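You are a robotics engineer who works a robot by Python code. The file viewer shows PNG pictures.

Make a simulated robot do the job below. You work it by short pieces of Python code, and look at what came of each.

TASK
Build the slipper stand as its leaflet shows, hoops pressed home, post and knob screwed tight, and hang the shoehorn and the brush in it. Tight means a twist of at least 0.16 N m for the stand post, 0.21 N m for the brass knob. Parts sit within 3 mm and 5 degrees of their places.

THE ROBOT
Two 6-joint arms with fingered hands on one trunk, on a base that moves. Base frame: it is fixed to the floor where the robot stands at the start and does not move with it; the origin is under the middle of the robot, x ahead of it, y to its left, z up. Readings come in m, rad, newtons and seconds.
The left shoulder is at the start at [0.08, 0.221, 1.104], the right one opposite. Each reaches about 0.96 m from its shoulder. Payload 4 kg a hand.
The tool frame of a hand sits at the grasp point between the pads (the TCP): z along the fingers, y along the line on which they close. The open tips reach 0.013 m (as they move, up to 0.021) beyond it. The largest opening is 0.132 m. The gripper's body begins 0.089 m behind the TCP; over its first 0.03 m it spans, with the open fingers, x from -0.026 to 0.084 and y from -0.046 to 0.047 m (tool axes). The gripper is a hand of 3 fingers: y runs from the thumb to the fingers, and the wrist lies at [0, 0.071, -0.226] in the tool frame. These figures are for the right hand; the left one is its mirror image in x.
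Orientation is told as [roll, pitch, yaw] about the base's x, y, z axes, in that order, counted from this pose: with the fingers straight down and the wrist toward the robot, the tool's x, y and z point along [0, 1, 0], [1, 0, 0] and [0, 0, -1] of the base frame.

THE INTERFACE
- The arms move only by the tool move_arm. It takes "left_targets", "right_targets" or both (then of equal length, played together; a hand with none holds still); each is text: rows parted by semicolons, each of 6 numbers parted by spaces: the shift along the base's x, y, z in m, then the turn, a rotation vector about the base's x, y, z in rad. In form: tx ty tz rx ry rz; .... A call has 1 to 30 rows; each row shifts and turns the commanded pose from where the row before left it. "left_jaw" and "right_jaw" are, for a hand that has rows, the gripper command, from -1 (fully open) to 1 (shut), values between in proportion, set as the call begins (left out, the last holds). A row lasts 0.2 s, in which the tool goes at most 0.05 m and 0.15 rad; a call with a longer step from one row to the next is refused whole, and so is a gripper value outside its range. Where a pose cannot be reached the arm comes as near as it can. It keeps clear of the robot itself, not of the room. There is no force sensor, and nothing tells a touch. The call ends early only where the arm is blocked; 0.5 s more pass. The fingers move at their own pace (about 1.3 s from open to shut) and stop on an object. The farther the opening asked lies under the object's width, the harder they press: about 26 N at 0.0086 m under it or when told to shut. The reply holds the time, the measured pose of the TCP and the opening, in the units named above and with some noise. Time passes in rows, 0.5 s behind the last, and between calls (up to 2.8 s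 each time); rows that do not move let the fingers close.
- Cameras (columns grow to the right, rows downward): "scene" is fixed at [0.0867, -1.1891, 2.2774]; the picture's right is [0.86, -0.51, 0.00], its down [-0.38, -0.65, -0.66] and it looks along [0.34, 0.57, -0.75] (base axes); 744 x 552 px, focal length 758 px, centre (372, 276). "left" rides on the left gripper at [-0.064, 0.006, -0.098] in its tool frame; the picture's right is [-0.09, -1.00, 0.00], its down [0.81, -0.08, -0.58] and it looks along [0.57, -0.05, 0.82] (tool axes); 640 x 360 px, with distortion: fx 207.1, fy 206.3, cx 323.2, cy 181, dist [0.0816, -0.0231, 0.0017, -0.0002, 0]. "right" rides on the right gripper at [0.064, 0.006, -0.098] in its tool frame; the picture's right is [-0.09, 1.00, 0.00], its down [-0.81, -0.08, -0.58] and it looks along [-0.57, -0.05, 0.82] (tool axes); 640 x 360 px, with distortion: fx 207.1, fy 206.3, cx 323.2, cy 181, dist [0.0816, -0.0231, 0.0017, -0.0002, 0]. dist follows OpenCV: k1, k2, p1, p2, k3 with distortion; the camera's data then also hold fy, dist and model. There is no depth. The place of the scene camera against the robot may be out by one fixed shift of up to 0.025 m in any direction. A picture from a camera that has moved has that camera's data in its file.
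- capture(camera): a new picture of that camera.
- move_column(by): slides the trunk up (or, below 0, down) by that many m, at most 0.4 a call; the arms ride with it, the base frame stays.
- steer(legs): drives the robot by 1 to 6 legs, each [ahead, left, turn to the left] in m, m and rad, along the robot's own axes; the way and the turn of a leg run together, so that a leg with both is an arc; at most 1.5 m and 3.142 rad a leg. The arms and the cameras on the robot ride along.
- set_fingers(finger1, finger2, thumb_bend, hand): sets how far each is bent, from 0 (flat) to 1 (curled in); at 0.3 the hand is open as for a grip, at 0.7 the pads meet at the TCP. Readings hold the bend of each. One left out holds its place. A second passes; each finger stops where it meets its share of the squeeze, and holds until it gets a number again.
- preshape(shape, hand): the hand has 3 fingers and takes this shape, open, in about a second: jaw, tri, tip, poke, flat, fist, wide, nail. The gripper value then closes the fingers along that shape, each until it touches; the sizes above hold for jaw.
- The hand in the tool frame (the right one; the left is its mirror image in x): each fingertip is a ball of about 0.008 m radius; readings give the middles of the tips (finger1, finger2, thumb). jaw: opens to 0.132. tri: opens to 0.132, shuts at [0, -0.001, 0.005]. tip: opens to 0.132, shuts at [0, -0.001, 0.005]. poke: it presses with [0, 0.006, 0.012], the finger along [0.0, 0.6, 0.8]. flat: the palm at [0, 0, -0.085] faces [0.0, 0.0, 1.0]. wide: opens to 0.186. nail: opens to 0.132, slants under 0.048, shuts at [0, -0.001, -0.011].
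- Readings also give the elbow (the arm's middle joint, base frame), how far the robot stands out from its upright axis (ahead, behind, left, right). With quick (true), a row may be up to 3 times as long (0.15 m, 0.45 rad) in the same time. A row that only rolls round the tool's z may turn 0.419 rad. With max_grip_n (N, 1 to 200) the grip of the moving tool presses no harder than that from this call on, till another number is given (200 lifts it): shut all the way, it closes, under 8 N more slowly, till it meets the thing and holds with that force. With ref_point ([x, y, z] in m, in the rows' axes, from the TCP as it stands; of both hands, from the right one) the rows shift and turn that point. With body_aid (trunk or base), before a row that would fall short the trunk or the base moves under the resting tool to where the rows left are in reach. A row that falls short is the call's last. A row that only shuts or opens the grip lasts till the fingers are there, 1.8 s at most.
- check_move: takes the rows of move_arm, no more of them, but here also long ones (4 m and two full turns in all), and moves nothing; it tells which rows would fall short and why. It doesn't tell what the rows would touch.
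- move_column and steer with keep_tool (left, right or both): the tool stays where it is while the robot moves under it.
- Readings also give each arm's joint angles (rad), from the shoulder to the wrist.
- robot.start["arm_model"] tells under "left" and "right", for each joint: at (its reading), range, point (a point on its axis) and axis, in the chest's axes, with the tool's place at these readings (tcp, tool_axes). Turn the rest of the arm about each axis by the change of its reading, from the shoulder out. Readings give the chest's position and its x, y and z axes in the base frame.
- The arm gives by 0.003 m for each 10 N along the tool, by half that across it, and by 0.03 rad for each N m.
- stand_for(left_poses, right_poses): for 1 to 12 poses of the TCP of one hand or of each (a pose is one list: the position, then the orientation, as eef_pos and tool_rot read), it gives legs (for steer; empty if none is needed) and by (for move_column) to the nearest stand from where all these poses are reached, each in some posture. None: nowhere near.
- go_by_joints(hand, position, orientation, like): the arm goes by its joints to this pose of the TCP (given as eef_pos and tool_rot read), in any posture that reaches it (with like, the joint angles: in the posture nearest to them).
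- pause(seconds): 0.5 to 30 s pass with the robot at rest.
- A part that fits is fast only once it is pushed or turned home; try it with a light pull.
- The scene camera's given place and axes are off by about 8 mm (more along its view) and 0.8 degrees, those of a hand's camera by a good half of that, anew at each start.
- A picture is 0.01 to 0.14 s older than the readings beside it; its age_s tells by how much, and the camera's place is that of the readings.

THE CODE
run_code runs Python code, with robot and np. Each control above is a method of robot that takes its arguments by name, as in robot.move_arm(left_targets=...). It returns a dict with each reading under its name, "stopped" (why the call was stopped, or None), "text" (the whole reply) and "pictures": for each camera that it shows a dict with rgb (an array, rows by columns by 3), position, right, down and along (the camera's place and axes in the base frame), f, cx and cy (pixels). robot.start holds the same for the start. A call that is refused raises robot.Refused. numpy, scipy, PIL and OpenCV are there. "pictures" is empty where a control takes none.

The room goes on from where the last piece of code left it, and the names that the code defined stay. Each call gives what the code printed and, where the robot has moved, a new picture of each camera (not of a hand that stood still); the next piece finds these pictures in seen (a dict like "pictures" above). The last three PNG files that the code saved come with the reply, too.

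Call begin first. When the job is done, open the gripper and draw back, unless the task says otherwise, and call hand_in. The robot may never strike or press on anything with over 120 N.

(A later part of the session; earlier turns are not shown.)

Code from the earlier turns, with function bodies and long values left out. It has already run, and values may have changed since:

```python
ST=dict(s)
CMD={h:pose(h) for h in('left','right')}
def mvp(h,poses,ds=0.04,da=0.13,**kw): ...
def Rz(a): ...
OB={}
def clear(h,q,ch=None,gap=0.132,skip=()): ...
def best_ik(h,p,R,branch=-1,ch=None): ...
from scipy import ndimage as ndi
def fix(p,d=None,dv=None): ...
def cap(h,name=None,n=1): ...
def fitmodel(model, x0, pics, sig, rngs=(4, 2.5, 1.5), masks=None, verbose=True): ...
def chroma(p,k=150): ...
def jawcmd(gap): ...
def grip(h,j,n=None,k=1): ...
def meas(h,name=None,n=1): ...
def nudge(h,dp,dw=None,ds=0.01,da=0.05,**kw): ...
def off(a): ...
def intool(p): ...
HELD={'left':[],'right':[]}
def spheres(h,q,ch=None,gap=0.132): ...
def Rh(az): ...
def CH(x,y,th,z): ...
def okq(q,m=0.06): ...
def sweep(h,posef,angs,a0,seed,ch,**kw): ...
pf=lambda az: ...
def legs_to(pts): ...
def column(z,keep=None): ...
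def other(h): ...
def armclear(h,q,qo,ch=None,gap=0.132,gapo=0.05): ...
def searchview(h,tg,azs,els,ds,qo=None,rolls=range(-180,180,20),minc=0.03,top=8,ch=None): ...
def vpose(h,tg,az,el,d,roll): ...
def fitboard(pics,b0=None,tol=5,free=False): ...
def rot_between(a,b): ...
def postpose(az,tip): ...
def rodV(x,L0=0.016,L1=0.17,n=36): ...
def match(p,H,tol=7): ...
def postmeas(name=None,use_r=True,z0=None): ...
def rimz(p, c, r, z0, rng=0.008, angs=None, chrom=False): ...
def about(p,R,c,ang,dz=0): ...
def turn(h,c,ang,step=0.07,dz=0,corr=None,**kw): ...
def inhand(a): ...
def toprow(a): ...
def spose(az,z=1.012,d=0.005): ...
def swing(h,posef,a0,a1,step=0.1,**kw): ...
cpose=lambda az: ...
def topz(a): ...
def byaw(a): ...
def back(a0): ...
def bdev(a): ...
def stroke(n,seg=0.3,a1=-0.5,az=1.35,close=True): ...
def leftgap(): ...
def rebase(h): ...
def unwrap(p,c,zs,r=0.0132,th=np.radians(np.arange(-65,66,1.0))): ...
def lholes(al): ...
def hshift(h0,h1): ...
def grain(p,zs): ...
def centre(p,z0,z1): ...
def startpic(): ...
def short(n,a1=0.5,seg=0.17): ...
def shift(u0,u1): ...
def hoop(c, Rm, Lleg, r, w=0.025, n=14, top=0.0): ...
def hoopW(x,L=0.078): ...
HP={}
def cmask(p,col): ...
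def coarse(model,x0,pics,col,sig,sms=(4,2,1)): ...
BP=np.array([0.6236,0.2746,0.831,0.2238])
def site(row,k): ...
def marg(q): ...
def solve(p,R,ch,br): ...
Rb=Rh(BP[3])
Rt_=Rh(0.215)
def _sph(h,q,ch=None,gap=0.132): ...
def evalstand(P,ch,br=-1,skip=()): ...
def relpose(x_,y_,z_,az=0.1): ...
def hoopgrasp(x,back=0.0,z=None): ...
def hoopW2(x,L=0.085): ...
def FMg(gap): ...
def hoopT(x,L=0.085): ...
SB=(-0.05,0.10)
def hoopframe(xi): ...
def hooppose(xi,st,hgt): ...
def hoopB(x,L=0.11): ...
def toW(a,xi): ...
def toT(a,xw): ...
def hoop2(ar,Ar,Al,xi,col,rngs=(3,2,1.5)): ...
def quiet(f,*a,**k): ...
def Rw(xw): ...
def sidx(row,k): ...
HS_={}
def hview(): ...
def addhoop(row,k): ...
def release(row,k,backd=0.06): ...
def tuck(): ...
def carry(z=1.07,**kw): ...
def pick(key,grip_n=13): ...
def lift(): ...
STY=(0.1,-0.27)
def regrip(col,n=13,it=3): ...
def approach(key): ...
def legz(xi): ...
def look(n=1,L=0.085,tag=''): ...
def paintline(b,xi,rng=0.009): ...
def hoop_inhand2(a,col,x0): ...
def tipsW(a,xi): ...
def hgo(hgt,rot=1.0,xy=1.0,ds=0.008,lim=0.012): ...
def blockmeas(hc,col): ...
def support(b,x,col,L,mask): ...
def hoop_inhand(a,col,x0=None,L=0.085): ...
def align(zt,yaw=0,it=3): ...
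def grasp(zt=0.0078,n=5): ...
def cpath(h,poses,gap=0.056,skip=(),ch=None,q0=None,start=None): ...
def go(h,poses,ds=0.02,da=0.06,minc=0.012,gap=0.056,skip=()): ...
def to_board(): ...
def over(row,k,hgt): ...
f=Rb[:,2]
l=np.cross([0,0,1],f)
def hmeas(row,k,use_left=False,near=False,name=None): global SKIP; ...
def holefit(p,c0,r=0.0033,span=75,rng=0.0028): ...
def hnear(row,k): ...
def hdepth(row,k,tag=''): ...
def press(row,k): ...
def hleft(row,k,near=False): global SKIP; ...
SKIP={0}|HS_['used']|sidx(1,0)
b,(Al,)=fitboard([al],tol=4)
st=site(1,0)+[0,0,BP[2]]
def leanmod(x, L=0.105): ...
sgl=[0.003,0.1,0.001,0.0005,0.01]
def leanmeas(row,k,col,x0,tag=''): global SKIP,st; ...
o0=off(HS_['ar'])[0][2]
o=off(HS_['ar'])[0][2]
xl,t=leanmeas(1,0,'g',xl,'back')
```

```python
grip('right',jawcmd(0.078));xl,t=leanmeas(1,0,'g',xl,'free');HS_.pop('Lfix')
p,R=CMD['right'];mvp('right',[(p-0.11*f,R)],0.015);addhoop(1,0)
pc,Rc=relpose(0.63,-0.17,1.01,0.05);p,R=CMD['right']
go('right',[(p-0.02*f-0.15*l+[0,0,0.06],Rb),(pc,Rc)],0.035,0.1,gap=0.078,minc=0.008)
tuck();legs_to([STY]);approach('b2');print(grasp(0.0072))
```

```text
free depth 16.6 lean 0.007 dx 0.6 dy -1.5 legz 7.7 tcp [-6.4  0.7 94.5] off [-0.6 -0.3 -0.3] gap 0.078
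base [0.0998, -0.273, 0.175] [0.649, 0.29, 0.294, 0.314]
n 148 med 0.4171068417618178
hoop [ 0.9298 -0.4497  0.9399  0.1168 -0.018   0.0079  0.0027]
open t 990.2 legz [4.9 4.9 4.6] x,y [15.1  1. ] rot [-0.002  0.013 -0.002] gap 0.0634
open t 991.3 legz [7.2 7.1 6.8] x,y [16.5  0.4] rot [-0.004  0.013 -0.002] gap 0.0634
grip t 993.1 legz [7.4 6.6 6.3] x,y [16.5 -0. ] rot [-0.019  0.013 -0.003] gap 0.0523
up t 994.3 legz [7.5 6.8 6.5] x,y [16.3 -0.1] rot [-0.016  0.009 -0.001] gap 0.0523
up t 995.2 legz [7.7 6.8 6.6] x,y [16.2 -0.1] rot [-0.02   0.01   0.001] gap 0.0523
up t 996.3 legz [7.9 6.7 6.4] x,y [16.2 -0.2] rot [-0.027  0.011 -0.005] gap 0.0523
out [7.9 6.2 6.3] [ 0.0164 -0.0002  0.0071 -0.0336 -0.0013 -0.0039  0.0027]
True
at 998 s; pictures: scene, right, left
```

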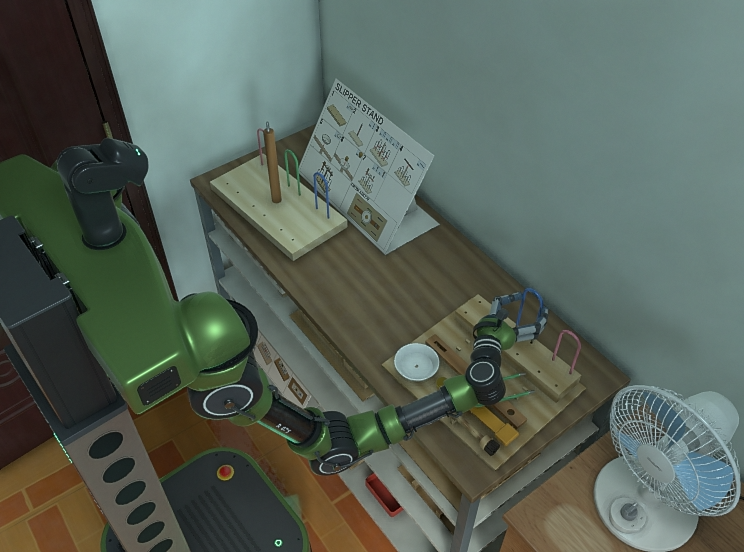

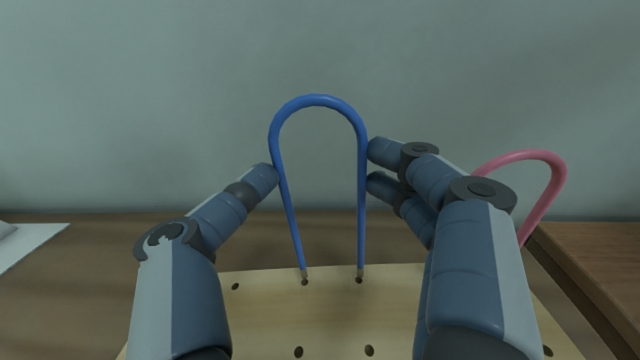

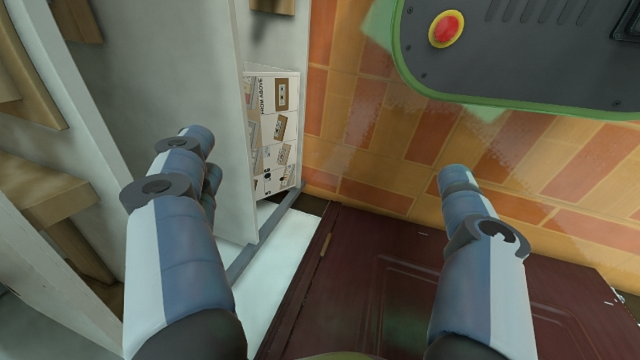

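```python
import inspect
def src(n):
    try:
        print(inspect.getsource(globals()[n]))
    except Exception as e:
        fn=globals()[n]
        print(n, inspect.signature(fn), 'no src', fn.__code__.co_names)
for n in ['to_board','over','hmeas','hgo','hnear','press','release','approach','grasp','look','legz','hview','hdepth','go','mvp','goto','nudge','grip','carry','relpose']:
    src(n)
print({k:(v if not hasattr(v,'shape') else np.round(v,4)) for k,v in HS_.items()})
print(OB.keys() if isinstance(OB,dict) else OB)
```

```text
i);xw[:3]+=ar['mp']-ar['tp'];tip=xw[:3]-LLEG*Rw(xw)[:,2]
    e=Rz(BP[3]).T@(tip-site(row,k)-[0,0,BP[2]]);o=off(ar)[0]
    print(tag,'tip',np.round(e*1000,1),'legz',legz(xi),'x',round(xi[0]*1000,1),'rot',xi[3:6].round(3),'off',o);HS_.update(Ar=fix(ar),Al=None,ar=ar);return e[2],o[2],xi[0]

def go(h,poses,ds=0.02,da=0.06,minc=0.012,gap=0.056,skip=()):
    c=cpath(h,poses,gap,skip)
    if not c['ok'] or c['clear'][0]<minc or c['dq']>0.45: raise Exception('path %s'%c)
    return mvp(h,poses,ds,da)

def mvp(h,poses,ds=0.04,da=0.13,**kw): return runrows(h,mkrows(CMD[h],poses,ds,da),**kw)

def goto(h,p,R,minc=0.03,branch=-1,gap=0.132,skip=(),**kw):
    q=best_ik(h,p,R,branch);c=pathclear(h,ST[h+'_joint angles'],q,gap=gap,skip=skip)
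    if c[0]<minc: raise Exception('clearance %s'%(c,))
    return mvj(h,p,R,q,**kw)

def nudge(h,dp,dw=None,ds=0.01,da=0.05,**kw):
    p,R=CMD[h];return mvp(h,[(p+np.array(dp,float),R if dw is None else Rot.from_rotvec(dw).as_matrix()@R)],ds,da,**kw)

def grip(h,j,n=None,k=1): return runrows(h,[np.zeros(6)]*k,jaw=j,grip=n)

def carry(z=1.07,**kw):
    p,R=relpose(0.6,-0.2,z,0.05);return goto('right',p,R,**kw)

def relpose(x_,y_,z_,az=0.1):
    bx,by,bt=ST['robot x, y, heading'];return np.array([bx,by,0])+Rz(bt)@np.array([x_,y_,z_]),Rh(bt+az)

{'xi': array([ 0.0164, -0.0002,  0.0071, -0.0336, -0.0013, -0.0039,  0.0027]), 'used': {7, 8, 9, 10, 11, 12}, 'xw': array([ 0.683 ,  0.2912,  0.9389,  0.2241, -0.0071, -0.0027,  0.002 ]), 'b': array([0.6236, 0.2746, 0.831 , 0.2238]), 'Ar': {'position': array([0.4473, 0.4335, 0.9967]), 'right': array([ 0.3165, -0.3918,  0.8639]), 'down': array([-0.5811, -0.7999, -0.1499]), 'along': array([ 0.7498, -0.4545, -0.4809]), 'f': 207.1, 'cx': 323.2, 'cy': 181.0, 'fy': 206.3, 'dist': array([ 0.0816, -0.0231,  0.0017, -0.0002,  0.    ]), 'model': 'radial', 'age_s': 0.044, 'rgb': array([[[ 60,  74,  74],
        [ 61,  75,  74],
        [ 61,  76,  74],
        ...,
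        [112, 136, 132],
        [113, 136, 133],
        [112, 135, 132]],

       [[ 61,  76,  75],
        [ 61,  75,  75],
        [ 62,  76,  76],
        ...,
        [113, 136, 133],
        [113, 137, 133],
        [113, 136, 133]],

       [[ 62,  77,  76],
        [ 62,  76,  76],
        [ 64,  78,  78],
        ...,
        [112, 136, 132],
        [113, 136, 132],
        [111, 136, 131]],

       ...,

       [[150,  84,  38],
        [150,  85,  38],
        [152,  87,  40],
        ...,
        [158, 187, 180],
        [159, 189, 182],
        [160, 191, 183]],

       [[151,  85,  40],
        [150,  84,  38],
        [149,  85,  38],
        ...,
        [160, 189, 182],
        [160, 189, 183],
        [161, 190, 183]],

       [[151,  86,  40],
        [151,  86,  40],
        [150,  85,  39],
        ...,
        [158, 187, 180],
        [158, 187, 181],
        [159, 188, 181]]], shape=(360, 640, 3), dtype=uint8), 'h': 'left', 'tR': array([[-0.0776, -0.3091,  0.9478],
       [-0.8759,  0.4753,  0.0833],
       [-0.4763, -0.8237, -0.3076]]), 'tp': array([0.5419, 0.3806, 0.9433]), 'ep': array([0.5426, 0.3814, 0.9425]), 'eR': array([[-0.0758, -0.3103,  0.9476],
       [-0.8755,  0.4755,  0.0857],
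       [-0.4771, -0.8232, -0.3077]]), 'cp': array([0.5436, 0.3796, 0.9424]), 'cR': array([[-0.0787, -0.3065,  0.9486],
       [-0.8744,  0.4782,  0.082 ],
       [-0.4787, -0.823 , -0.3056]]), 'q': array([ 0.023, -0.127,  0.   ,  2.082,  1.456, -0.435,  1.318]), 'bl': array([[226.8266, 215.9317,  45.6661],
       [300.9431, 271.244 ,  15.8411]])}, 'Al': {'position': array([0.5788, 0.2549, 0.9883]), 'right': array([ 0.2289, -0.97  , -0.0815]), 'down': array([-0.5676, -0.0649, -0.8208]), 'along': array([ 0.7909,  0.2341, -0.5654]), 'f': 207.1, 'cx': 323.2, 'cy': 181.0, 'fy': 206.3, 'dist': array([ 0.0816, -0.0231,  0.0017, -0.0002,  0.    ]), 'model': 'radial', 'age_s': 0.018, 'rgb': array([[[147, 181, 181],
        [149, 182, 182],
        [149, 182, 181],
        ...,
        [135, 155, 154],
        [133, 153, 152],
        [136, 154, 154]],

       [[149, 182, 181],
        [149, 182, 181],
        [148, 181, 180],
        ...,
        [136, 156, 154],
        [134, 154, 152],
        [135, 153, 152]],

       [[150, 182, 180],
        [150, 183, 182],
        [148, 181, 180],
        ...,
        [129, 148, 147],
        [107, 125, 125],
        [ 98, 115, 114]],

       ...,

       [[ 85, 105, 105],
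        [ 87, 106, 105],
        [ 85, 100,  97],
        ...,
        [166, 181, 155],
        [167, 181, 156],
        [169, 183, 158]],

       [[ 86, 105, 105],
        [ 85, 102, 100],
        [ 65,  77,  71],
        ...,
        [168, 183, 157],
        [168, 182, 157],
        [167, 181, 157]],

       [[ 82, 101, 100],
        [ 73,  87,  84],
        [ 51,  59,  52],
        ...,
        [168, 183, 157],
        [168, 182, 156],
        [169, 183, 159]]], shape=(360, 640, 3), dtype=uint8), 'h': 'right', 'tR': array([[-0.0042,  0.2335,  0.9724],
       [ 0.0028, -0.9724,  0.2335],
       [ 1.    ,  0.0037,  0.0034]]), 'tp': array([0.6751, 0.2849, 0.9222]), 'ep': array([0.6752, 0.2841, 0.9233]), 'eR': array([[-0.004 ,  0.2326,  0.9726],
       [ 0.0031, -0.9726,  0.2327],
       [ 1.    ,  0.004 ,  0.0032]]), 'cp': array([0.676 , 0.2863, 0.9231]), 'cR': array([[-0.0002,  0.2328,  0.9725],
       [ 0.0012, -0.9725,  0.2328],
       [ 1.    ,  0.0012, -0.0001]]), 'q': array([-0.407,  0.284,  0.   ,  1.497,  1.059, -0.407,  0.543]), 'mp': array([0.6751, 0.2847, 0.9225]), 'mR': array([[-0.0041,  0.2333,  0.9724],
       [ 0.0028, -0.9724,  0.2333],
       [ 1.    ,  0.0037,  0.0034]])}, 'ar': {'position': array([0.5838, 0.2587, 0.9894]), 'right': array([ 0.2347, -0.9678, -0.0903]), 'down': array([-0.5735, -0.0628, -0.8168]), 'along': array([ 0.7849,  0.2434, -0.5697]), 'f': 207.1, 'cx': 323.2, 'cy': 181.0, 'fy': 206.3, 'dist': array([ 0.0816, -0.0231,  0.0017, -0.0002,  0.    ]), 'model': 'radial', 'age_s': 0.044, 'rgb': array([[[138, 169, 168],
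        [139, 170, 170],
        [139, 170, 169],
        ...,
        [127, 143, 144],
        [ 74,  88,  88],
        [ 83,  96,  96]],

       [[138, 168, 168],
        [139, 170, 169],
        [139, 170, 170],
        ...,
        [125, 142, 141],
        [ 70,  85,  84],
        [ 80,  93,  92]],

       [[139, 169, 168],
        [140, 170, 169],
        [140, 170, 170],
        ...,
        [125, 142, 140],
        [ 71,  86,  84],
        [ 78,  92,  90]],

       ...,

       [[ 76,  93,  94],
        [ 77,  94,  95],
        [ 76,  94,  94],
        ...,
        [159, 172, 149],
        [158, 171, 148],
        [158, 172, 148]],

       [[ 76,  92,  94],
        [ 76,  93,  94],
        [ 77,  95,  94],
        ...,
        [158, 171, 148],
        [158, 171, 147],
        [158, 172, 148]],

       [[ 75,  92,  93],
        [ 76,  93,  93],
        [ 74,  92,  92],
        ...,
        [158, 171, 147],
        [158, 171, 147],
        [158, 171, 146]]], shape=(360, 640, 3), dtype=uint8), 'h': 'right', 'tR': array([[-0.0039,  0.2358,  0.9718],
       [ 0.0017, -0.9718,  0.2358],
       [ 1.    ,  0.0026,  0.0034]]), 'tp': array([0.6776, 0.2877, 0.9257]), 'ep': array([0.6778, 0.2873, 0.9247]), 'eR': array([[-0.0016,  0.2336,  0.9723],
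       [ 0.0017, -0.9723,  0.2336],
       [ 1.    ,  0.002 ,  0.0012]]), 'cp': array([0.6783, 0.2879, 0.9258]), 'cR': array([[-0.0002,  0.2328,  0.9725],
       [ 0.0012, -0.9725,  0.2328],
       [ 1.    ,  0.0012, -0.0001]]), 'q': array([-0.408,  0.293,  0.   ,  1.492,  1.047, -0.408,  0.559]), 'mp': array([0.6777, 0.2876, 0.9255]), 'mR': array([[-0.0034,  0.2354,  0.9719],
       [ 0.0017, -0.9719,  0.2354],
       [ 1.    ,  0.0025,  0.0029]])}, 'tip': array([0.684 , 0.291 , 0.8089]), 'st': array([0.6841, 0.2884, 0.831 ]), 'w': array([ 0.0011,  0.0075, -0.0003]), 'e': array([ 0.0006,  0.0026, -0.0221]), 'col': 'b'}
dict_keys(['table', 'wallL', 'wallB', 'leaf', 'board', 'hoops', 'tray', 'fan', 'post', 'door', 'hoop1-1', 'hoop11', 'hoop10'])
at 998 s; pictures: none, as the robot has not moved
```

```python
look(1,0.105,'start')
to_board()
for hgt in (0.05,0.022,-0.017):
    p,R=over(-1,-1,hgt);print(p.round(3),cpath('right',[over(-1,-1,0.05),(p,R)]))
print(CMD['right'][0],ST['robot x, y, heading'])
```

```text
start t 998.3 legz [7.9 6.8 6.5] x,y [16.2 -0.2] rot [-0.025  0.009 -0.005] gap 0.0523
carry t 1001.5 legz [8.2 7.1 7. ] x,y [16.1 -0.2] rot [-0.023  0.006 -0.004] gap 0.0518
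base [-0.0524, 0.1004, 0.182] [0.648, 0.29, 0.293, 0.32]
there t 1004.6 legz [8.  6.6 6.4] x,y [16.1 -0.2] rot [-0.029  0.009 -0.005] gap 0.0518
[0.584 0.137 0.995] {'ok': True, 'clear': (0.049, 'held', 'board'), 'marg': 0.16, 'dq': 0.04, 'q': array([-0.16, -0.05,  0.  ,  2.12,  0.98, -0.76,  0.75])}
[0.584 0.137 0.967] {'ok': True, 'clear': (0.021, 'held', 'board'), 'marg': 0.16, 'dq': 0.06, 'q': array([-0.16, -0.07,  0.  ,  2.06,  1.06, -0.72,  0.64])}
[0.584 0.137 0.928] {'ok': True, 'clear': (-0.018, 'held', 'board'), 'marg': 0.16, 'dq': 0.06, 'q': array([-0.16, -0.1 ,  0.  ,  1.97,  1.19, -0.67,  0.48])}
[0.5965 0.047  1.0098] [-0.0524, 0.1004, 0.182]
at 1005 s; pictures: scene, right, left
```

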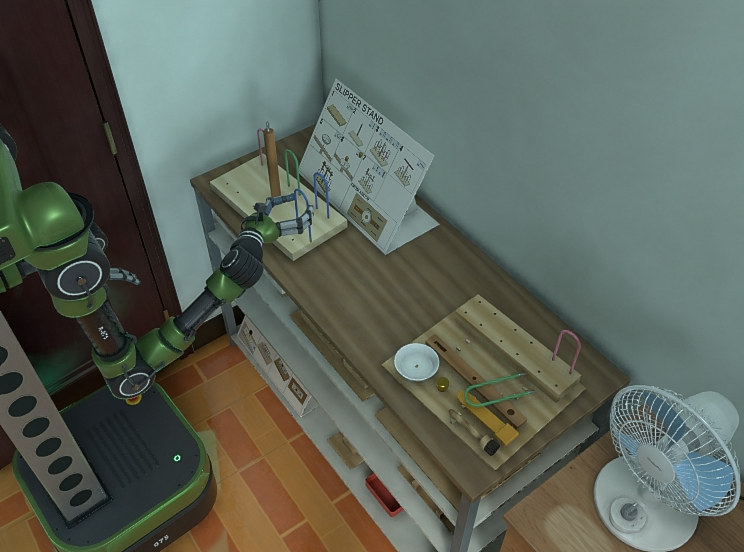

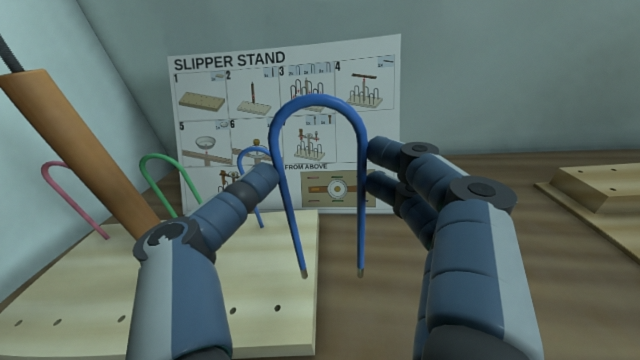

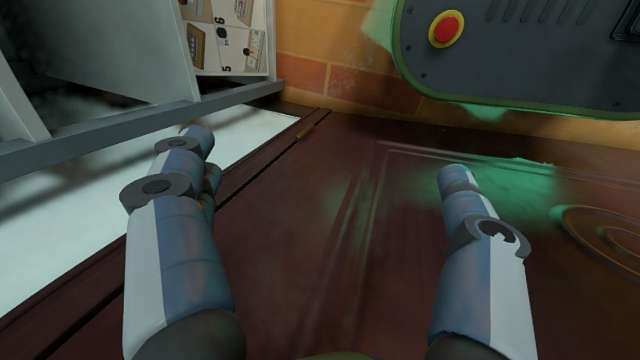

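```python
row,k=-1,-1
go('right',[over(row,k,0.05)]);mvp('right',[over(row,k,0.022)],0.01)
HS_['e']=np.array([0,0,0.02]);hmeas(row,k);hgo(0.009);hnear(row,k);hview()
```

```text
tip [ 3.  -0.  22.1] rot [ 7. -9. -9.] legz [8.2 6.3 6.4] x 16.2 off [1.5 0.  0.2] n 5
near tip [-0.5 -0.7  9.8] rot [ 0. -4. -0.] legz [8.2 6.3 6.4] holes [-0.5  0.2] 0.221 off [ 0.6 -1.1  0.8]
at 1010 s; pictures: scene, right, a.png
```

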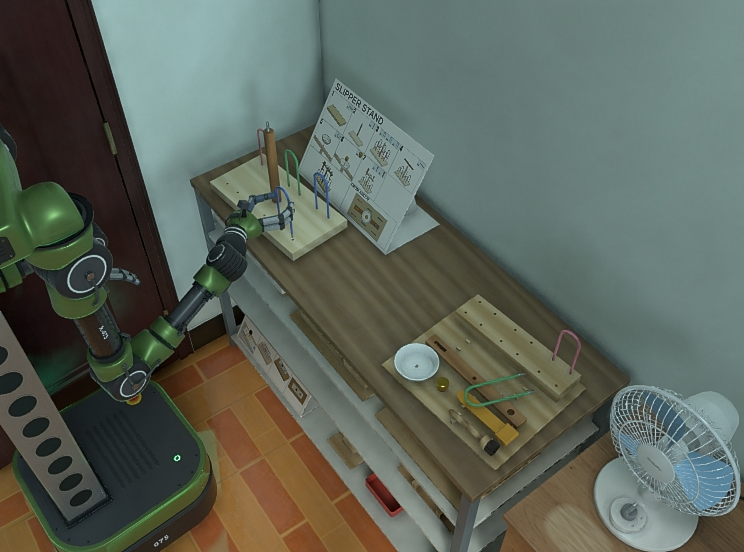

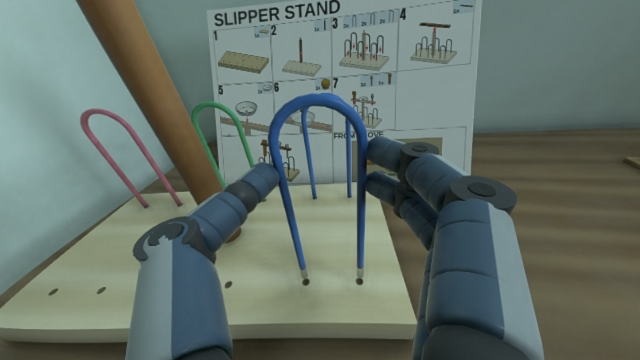

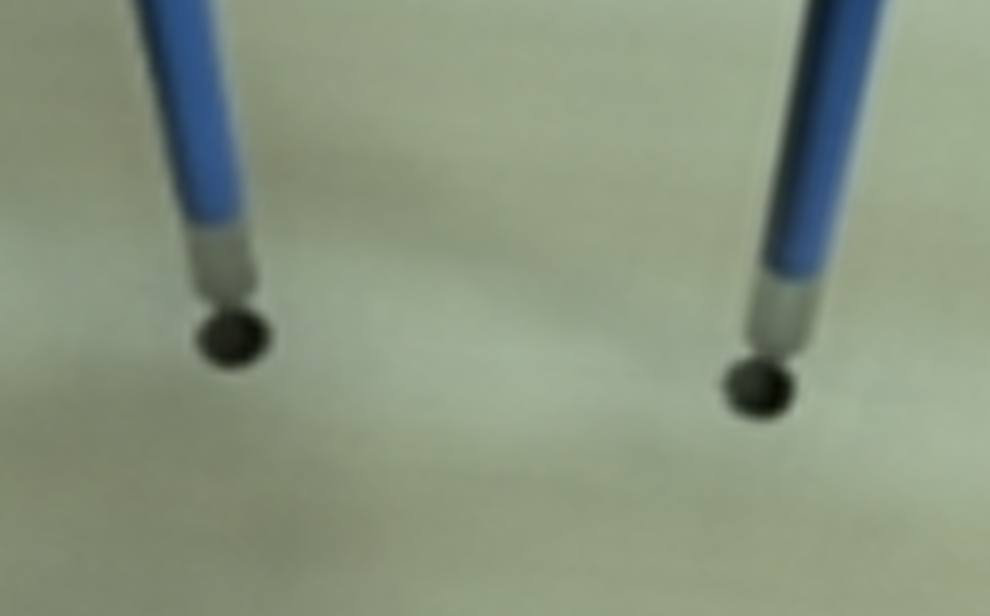

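```python
hgo(0.0025,0.5,0.6);e,w=hnear(row,k)
if np.linalg.norm(e[:2])<0.0012:
    hgo(-0.005,0.5,0.7,0.002);hdepth(row,k,'in')
hview()
```

```text
near tip [0.6 0.  1.7] rot [ 1. -4. -3.] legz [8.2 6.2 6.3] holes [-0.   1.1] 0.224 off [1.7 0.1 0.1]
in tip [ 0.   0.2 -5.7] legz [7.9 6.8 6.8] x 15.9 rot [-0.021  0.001 -0.004] off [ 1.7 -0.3 -0.4]
at 1013 s; pictures: scene, right, a.png
```

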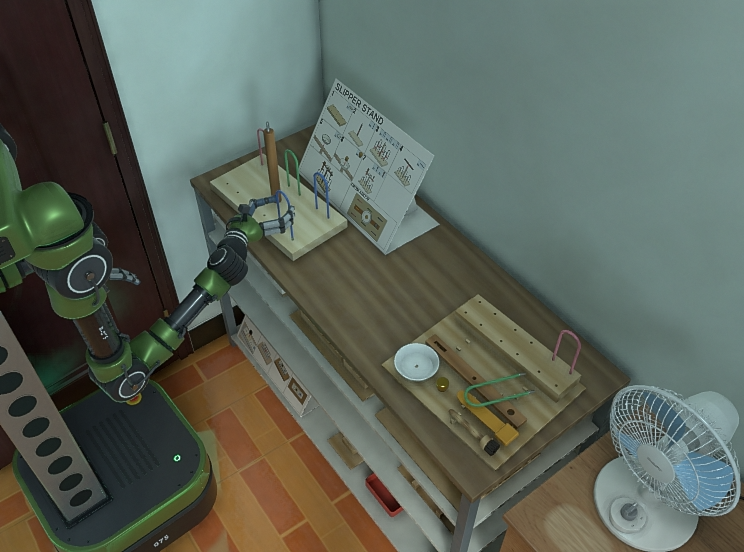

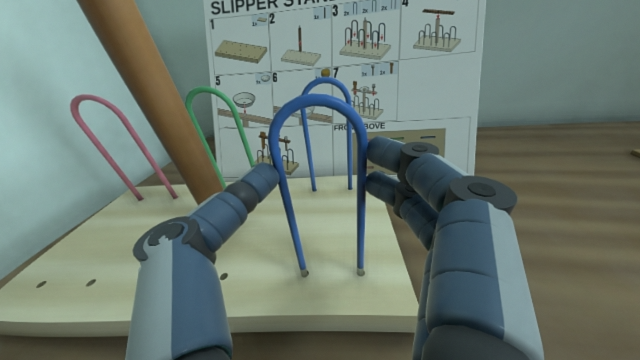

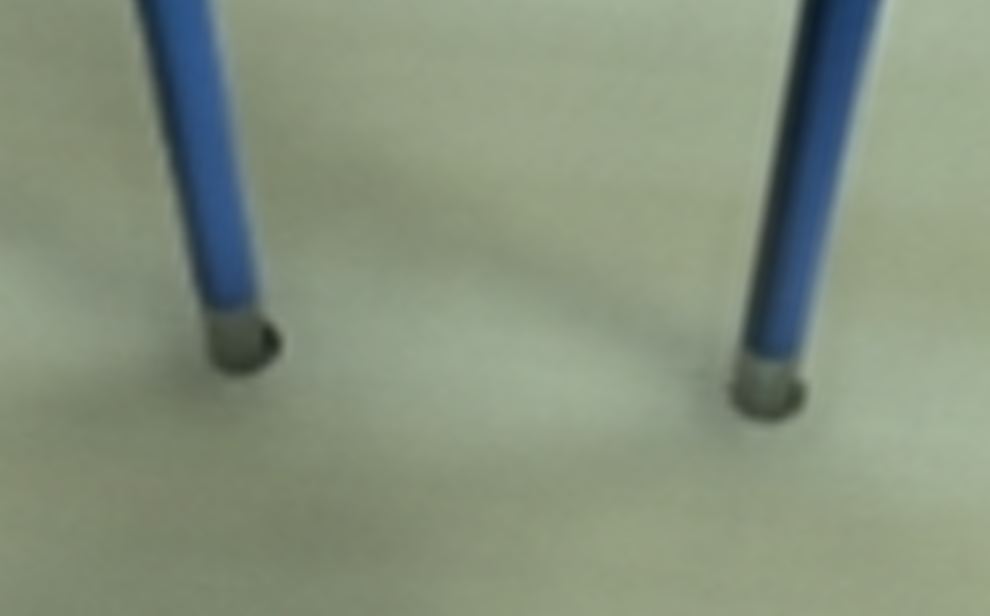

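```python
def press2(row,k,N=10):
    d,o0,x0=hdepth(row,k,'in')
    if d>-0.002: print('NOT IN');return False
    if d>-0.013:
        nudge('right',[0,0,-0.014-d],ds=0.003);d,o0,x1=hdepth(row,k,'deep')
    if d>-0.011: print('STUCK');return False
    grip('right',1,N);nudge('right',[0,0,-0.0165-d],ds=0.001);d,o,x1=hdepth(row,k,'seat')
    for i in range(6):
        nudge('right',[0,0,-0.0015],ds=0.001);d,o,x_=hdepth(row,k,'press')
        if o-o0>3.4 or x_-x1>0.002 or legz(HS_['xi']).max()>11:break
    nudge('right',[0,0,(o-o0)*0.001+0.0003],ds=0.002);d0,o1,_=hdepth(row,k,'relax')
    nudge('right',[0,0,0.0025],ds=0.001);d1,o2,_=hdepth(row,k,'pull')
    nudge('right',[0,0,-0.0035],ds=0.001);hdepth(row,k,'back');return True
press2(row,k);hview()
```

```text
in tip [ 0.1  0.2 -5.6] legz [7.8 6.9 6.9] x 16.0 rot [-0.017 -0.    -0.004] off [ 1.7 -0.3 -0.3]
deep tip [ -0.1   0.1 -12.8] legz [7.9 6.6 6.7] x 16.1 rot [-0.025 -0.007 -0.006] off [ 0.8 -0.6  0.9]
seat tip [  0.5   0.4 -14.9] legz [8.1 7.7 7.7] x 16.1 rot [-0.008 -0.     0.001] off [ 1.4 -0.3  2.4]
press tip [ -0.    0.4 -16.8] legz [8.3 7.4 7.5] x 16.5 rot [-0.017 -0.002  0.   ] off [ 0.8 -0.4  1.6]
press tip [  0.1   0.2 -16.4] legz [8.4 8.1 8. ] x 17.0 rot [-0.007  0.004 -0.001] off [ 0.8 -0.4  2.9]
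press tip [  1.    0.1 -16.8] legz [10.9 10.3 10.3] x 19.6 rot [-0.011 -0.002  0.002] off [-0.7 -1.3  1.6]
relax tip [  0.1  -0.3 -16.5] legz [10.7 10.3 10.4] x 19.4 rot [-0.006 -0.005  0.004] off [-1.5 -1.6  1.1]
pull tip [ -0.6   0.5 -17.2] legz [10.8 10.2 10.3] x 18.6 rot [-0.011 -0.006  0.003] off [-1.9 -1.  -1.4]
back tip [  0.6  -1.  -17. ] legz [10.6 10.1 10.2] x 19.5 rot [-0.01  -0.005  0.004] off [-0.7 -2.3  1.5]
at 1025 s; pictures: scene, right, a.png
```

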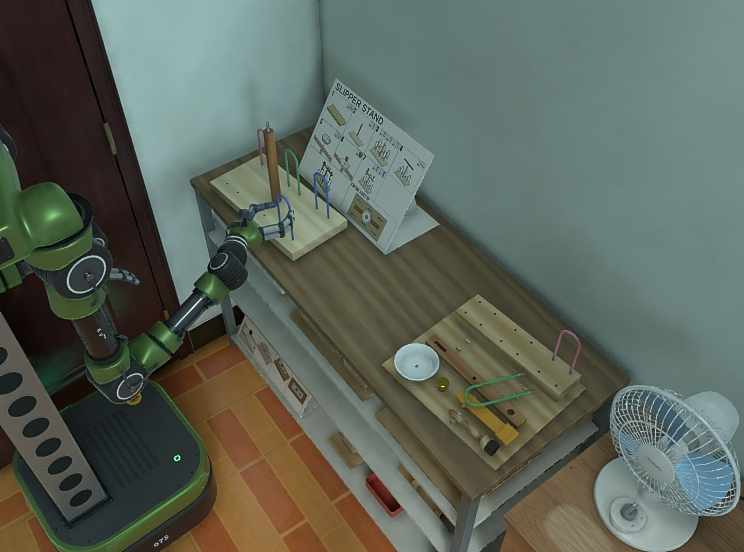

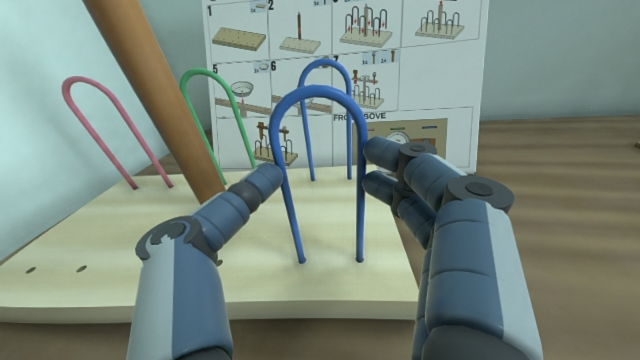

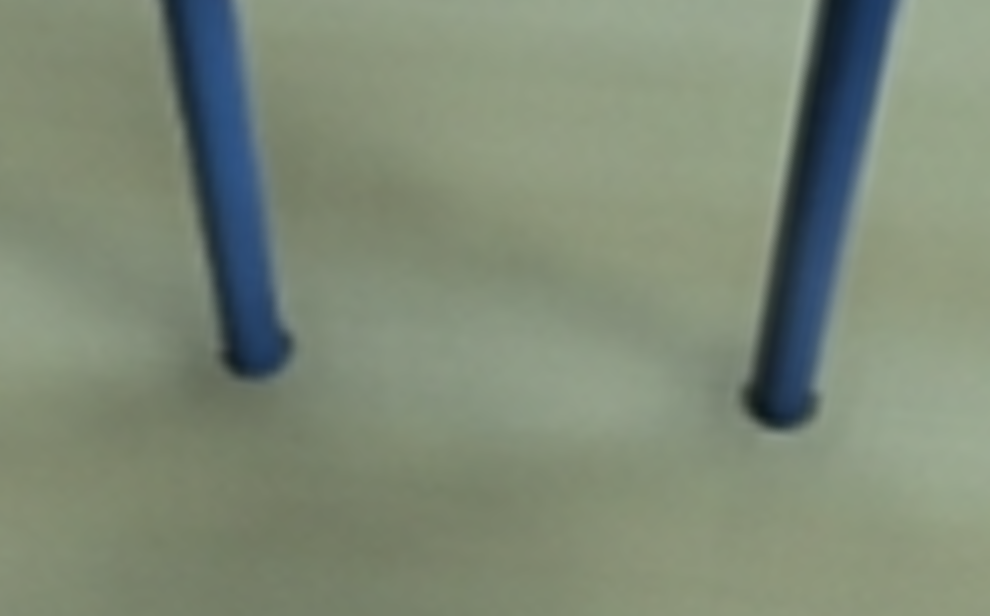

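```python
release(row,k,0.06)
print(HS_['used'])
p,R=CMD['right']
go('right',[(p+[0,0,0.04]-0.02*Rb[:,2],R),relpose(0.63,-0.17,1.01,0.05)],0.035,0.1,gap=0.078)
legs_to([STY])
print(HP['p2'])
```

```text
standing [0.0004 0.0007 0.9445] [ 0.2522 -0.0014 -0.0005]
{5, 6, 7, 8, 9, 10, 11, 12}
base [0.0999, -0.2679, 0.18] [0.651, 0.29, 0.293, 0.322]
[ 0.958  -0.5618  0.9372  0.1912 -0.005  -0.0175  0.0027]
at 1033 s; pictures: scene, right, left
```

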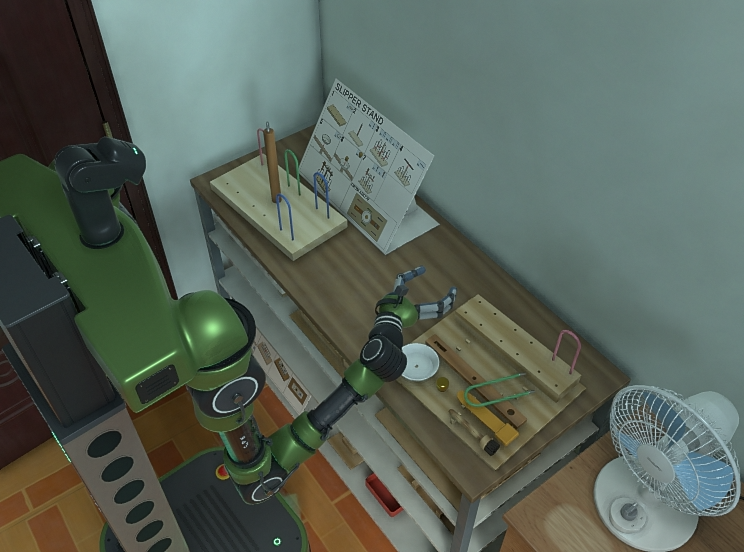

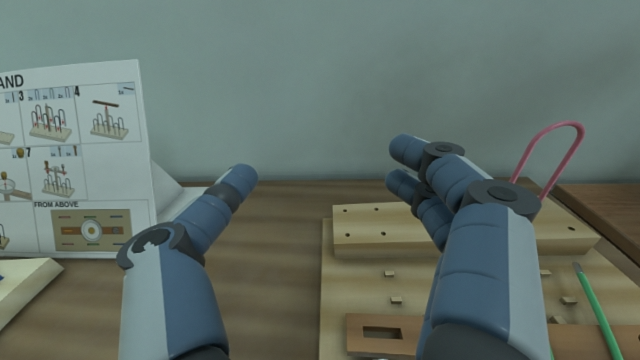

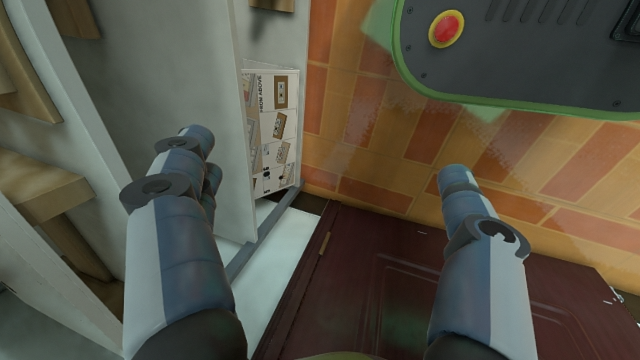

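```python
x_=HP['p2'].copy();x_[2]=0.9392;x_[3]=0.22;x_[4:6]=0
for b_ in (0.045,0.003):
    p,R=hoopgrasp(x_,b_);q=best_ik('right',p,R,-1);print(p.round(3),np.round(q,2),clear('right',q,None,0.076,('hoops',)))
print(OB['tray'],OB['fan'],OB['hoops'])
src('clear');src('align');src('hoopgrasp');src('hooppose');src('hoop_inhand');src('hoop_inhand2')
```

```text
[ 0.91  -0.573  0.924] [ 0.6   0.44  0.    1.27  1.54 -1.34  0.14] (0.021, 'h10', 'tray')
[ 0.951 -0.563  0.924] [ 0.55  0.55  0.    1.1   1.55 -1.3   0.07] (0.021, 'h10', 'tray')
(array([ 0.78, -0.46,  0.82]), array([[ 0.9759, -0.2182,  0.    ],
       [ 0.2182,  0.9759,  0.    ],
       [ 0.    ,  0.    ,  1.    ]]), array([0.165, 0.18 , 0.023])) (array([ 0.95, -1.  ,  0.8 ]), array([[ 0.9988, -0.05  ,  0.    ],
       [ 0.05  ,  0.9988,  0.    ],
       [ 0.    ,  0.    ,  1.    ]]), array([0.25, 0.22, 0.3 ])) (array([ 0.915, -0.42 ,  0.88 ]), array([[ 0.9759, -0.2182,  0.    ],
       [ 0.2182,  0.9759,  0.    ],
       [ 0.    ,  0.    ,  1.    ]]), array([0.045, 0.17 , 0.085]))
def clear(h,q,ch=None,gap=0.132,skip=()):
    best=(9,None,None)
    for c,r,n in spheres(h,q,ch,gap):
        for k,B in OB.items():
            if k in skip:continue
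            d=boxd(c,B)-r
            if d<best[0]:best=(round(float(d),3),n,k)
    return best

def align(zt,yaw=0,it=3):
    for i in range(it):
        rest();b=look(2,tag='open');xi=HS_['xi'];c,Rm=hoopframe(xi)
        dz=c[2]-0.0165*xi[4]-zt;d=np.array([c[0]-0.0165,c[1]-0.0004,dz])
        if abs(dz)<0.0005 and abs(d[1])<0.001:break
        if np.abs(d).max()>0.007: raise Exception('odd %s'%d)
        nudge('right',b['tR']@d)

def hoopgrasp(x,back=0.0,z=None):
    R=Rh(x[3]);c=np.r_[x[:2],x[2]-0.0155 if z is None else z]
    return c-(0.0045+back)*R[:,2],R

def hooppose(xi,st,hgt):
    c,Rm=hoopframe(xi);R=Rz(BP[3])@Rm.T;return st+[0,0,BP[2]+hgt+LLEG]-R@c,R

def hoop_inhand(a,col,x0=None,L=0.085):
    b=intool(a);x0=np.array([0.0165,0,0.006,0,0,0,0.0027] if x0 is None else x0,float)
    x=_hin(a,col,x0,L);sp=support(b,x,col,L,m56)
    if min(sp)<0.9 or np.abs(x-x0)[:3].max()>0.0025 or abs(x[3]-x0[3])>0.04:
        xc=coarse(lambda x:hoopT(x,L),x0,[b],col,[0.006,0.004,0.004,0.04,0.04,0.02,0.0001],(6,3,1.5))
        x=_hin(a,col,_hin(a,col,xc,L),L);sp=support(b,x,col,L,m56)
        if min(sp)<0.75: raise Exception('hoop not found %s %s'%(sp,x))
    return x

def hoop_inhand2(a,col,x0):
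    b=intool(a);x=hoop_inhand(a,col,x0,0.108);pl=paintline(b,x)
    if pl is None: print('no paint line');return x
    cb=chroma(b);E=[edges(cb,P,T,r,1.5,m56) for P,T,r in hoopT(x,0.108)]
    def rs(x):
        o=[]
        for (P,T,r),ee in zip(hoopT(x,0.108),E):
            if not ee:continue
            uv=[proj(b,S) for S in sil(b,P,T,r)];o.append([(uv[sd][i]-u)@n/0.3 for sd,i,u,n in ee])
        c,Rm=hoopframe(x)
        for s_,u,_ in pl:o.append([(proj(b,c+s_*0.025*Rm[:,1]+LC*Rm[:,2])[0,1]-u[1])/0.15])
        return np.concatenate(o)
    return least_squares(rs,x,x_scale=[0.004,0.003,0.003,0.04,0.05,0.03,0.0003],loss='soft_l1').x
at 1033 s; pictures: none, as the robot has not moved
```

```python
b=approach('p2');print(HS_['xi'],legz(HS_['xi']))
```

```text
n 159 med 0.24732538364610798
hoop [ 0.957  -0.5617  0.9384  0.3062  0.0268 -0.0055  0.0029]
[ 0.0156  0.0014  0.0071  0.0839  0.0227 -0.0062  0.0029] [4.6 9.1 8.6]
at 1039 s; pictures: scene, right
```

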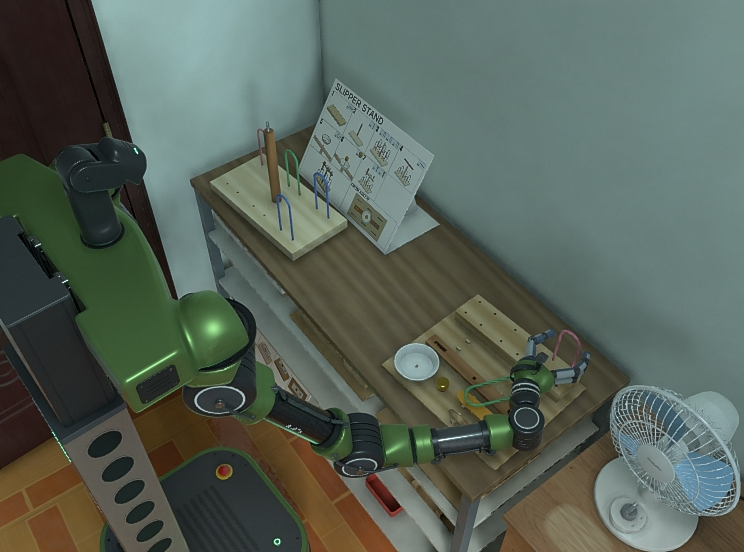

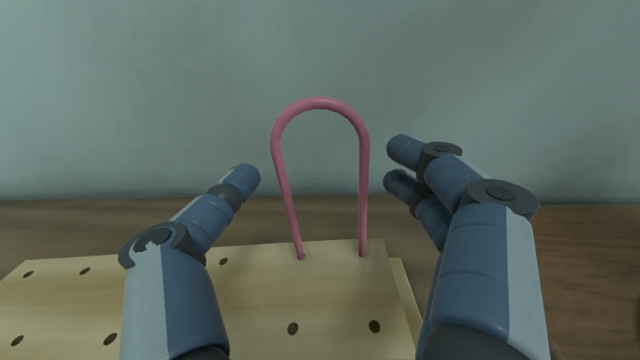

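```python
ok=grasp(0.0072);print(ok)
```

```text
open t 1040.2 legz [6.7 6.4 6.1] x,y [15.1  0.9] rot [-0.01   0.012 -0.004] gap 0.0644
open t 1041.3 legz [7.1 6.7 6.4] x,y [17.4  0. ] rot [-0.011  0.011 -0.004] gap 0.0644
grip t 1043.0 legz [7.2 6.6 6.2] x,y [17.4  0.2] rot [-0.017  0.015 -0.004] gap 0.0522
up t 1044.0 legz [7.4 6.5 6.2] x,y [17.2  0.2] rot [-0.021  0.009  0.004] gap 0.0522
up t 1045.2 legz [7.7 6.7 6.3] x,y [17.2  0.3] rot [-0.023  0.017  0.016] gap 0.0516
up t 1046.3 legz [7.6 6.6 6.3] x,y [17.2  0.1] rot [-0.024  0.015  0.003] gap 0.0516
out [7.9 6.3 6.2] [ 0.0172  0.0001  0.0071 -0.0334  0.0024  0.0034  0.0029]
True
at 1048 s; pictures: scene, right
```

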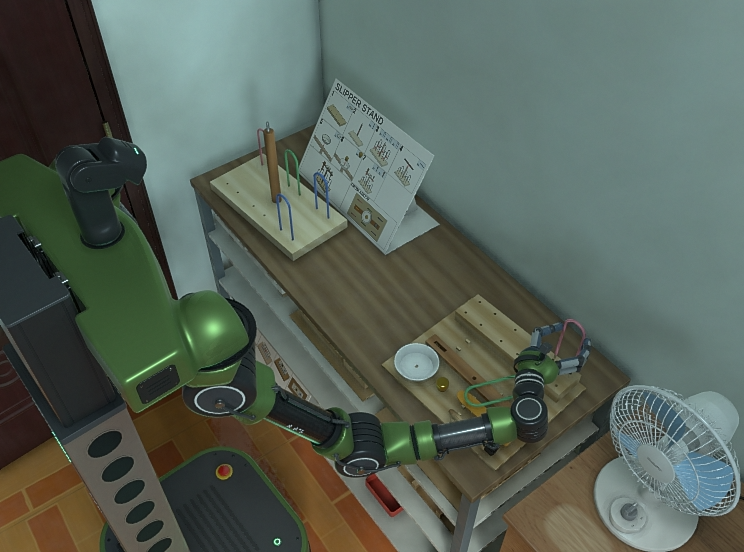

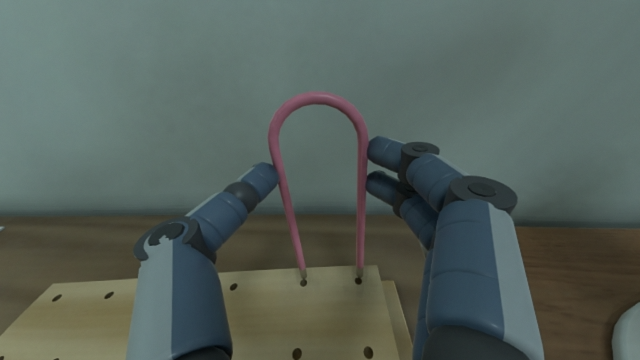

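```python
HELD['right']=[((-0.11,sy*0.025,0.007),0.005) for sy in(1,-1)]+[((-0.05,sy*0.025,0.007),0.005) for sy in(1,-1)]+[((0.02,sy*0.02,0.007),0.02) for sy in(1,-1)]
p,R=CMD['right'];pc,Rc=relpose(0.61,-0.2,1.04,0.05)
path=[(p+[0,0,0.02],R),(p-0.06*Rt_[:,2]+[0,0,0.045],R),(pc,Rc)]
c=cpath('right',path,0.056,('hoops',));print(c)
ch=CH(SB[0],SB[1],0.18,ST['chest position'][2])
st0=(np.array([SB[0],SB[1],0])+Rz(0.18)@np.array([0.61,-0.2,1.04]),Rh(0.18+0.05))
pe,Re=over(-1,1,0.05)
pm,Rm_=over(-1,0,0.15)
for pa in ([(over(-1,-1,0.16)[0]-0.02*Rb[:,2],Re),(pm-0.02*Rb[:,2],Re),(pe-0.01*Rb[:,2],Re),over(-1,1,0.022)],):
    print(cpath('right',pa,0.056,(),ch,c['q'],st0))
    print([np.round(a[0],3) for a in pa])
for hgt in (0.05,0.02,-0.017):
    p,R=over(-1,1,hgt);print(solve(p,R,ch,-1))
```

```text
{'ok': True, 'clear': (0.014, 'held', 'tray'), 'marg': 0.06, 'dq': 0.06, 'q': array([ 0.19, -0.04,  0.  ,  2.27,  1.15, -1.09,  0.76])}
{'ok': True, 'clear': (0.014, 'held', 'hoop-1-1'), 'marg': -0.03, 'dq': 0.04, 'q': array([-0.76,  0.2 ,  0.  ,  1.74,  0.04, -0.37,  1.53])}
[array([0.565, 0.133, 1.104]), array([0.537, 0.255, 1.094]), array([0.519, 0.379, 0.994]), array([0.529, 0.381, 0.966])]
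[-0.7604  0.219   0.      1.7944  0.0346 -0.4445  1.5363]
[-0.7605  0.1961  0.      1.7342  0.0419 -0.3615  1.5283]
[-0.7606  0.1767  0.      1.6501  0.0577 -0.258   1.5117]
at 1048 s; pictures: none, as the robot has not moved
```

```python
for cz in (1.24,1.28,1.32):
    ch=CH(SB[0],SB[1],0.18,cz);dz=cz-ST['chest position'][2]
    st1=(st0[0]+[0,0,dz],st0[1])
    pa=[(over(-1,-1,0.17)[0]-0.03*Rb[:,2]-0.04*Rb[:,1]*np.sign(Rb[1,1]),Re),(over(-1,-1,0.17)[0]-0.03*Rb[:,2],Re),(over(-1,0,0.16)[0]-0.025*Rb[:,2],Re),(over(-1,1,0.1)[0]-0.01*Rb[:,2],Re),over(-1,1,0.05)]
    print(cz,cpath('right',pa,0.056,(),ch,c['q'],st1),solve(*over(-1,1,-0.017),ch,-1))
```

```text
1.24 {'ok': True, 'clear': (0.025, 'held', 'hoop-1-1'), 'marg': -0.08, 'dq': 0.05, 'q': array([-0.76,  0.22,  0.  ,  1.79,  0.03, -0.44,  1.54])} [-0.7606  0.176   0.      1.6457  0.0588 -0.253   1.5106]
1.28 {'ok': True, 'clear': (0.031, 'held', 'hoop-1-1'), 'marg': -0.02, 'dq': 0.05, 'q': array([-0.76,  0.19,  0.  ,  1.71,  0.05, -0.33,  1.52])} [-0.7607  0.1668  0.      1.5408  0.1058 -0.1393  1.4627]
1.32 {'ok': True, 'clear': (0.031, 'held', 'hoop-1-1'), 'marg': 0.05, 'dq': 0.05, 'q': array([-0.76,  0.17,  0.  ,  1.61,  0.07, -0.22,  1.5 ])} [-0.7608  0.1703  0.      1.42    0.6075 -0.0257  0.9602]
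at 1048 s; pictures: none, as the robot has not moved
```

```python
SB2=(-0.09,0.088)
for cz in (1.24,):
    ch=CH(SB2[0],SB2[1],0.18,cz)
    st1=(np.array([SB2[0],SB2[1],0])+Rz(0.18)@np.array([0.61,-0.2,1.04]),Rh(0.18+0.05))
    pa=[(over(-1,-1,0.17)[0]-0.03*Rb[:,2]-0.07*Rb[:,1]*np.sign(Rb[1,1]),Re),(over(-1,-1,0.17)[0]-0.025*Rb[:,2],Re),(over(-1,0,0.16)[0]-0.02*Rb[:,2],Re),(over(-1,1,0.1)[0]-0.01*Rb[:,2],Re),over(-1,1,0.05)]
    print(cz,st1[0],cpath('right',pa,0.056,(),ch,c['q'],st1),solve(*over(-1,1,-0.017),ch,-1))
```

```text
1.24 [0.546  0.0004 1.04  ] {'ok': True, 'clear': (0.027, 'held', 'hoop-1-1'), 'marg': 0.05, 'dq': 0.04, 'q': array([-0.71,  0.3 ,  0.  ,  1.67,  0.17, -0.41,  1.41])} [-0.7078  0.2671  0.      1.5225  0.3    -0.2305  1.2749]
at 1048 s; pictures: none, as the robot has not moved
```

```python
go('right',path,skip=('hoops',),minc=0.008);look(1,0.105,'carry')
legs_to([SB2]);look(1,0.105,'there')
row,k=-1,1
pe,Re=over(-1,1,0.05)
pa=[(over(-1,-1,0.17)[0]-0.03*Rb[:,2]-0.07*Rb[:,1]*np.sign(Rb[1,1]),Re),(over(-1,-1,0.17)[0]-0.025*Rb[:,2],Re),(over(-1,0,0.16)[0]-0.02*Rb[:,2],Re),(over(-1,1,0.1)[0]-0.01*Rb[:,2],Re),over(-1,1,0.05)]
print(cpath('right',pa))
```

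```text
carry t 1052.6 legz [8.2 6.9 6.7] x,y [17.   0.2] rot [-0.029  0.01   0.003] gap 0.0515
base [-0.0911, 0.0866, 0.182] [0.629, 0.29, 0.293, 0.349]
there t 1055.7 legz [8.  6.6 6.3] x,y [17.   0.2] rot [-0.031  0.01   0.002] gap 0.0515
{'ok': True, 'clear': (0.027, 'held', 'hoop-1-1'), 'marg': 0.05, 'dq': 0.04, 'q': array([-0.71,  0.31,  0.  ,  1.66,  0.16, -0.4 ,  1.42])}
at 1056 s; pictures: scene, right, left
```

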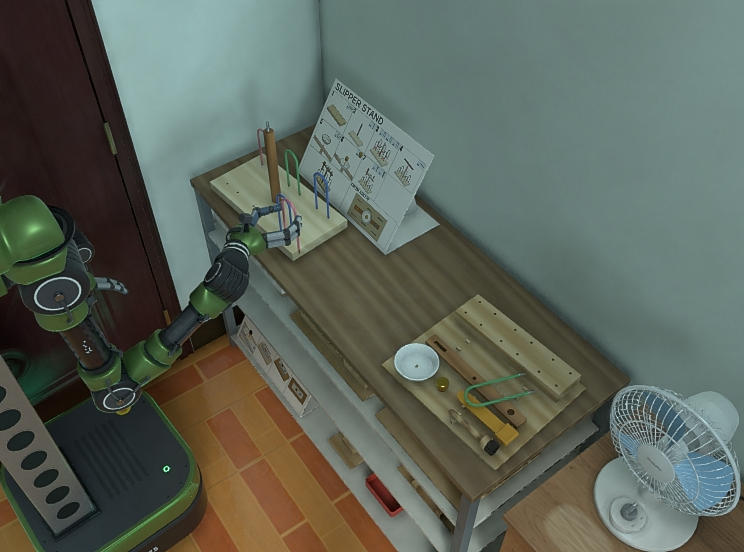

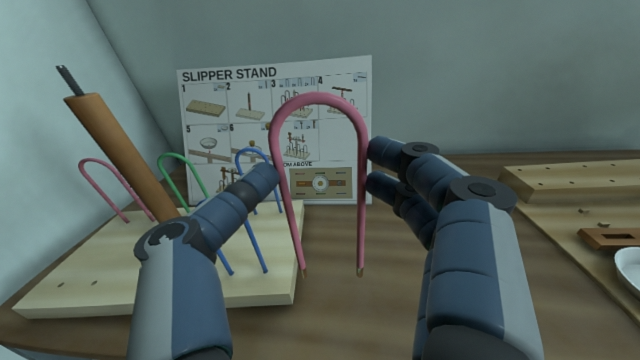

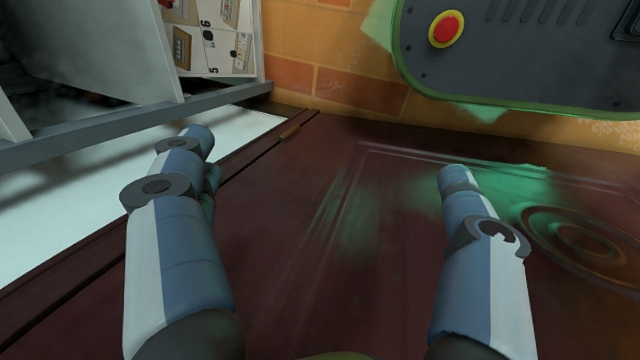

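```python
go('right',pa);mvp('right',[over(row,k,0.022)],0.01)
HS_['e']=np.array([0,0,0.02]);hmeas(row,k);hgo(0.009);hnear(row,k);hview()
```

```text
tip [-0.5 -2.4 24.1] rot [ 4. -6.  1.] legz [8.7 7.2 7.1] x 16.8 off [-0.8 -2.1  2.8] n 2
near tip [0.5 0.7 7.5] rot [ 0. -8.  9.] legz [8.3 7.  7. ] holes [-0.6 -0.1] 0.224 off [-2.2 -2.7  1.1]
at 1065 s; pictures: scene, right, a.png
```

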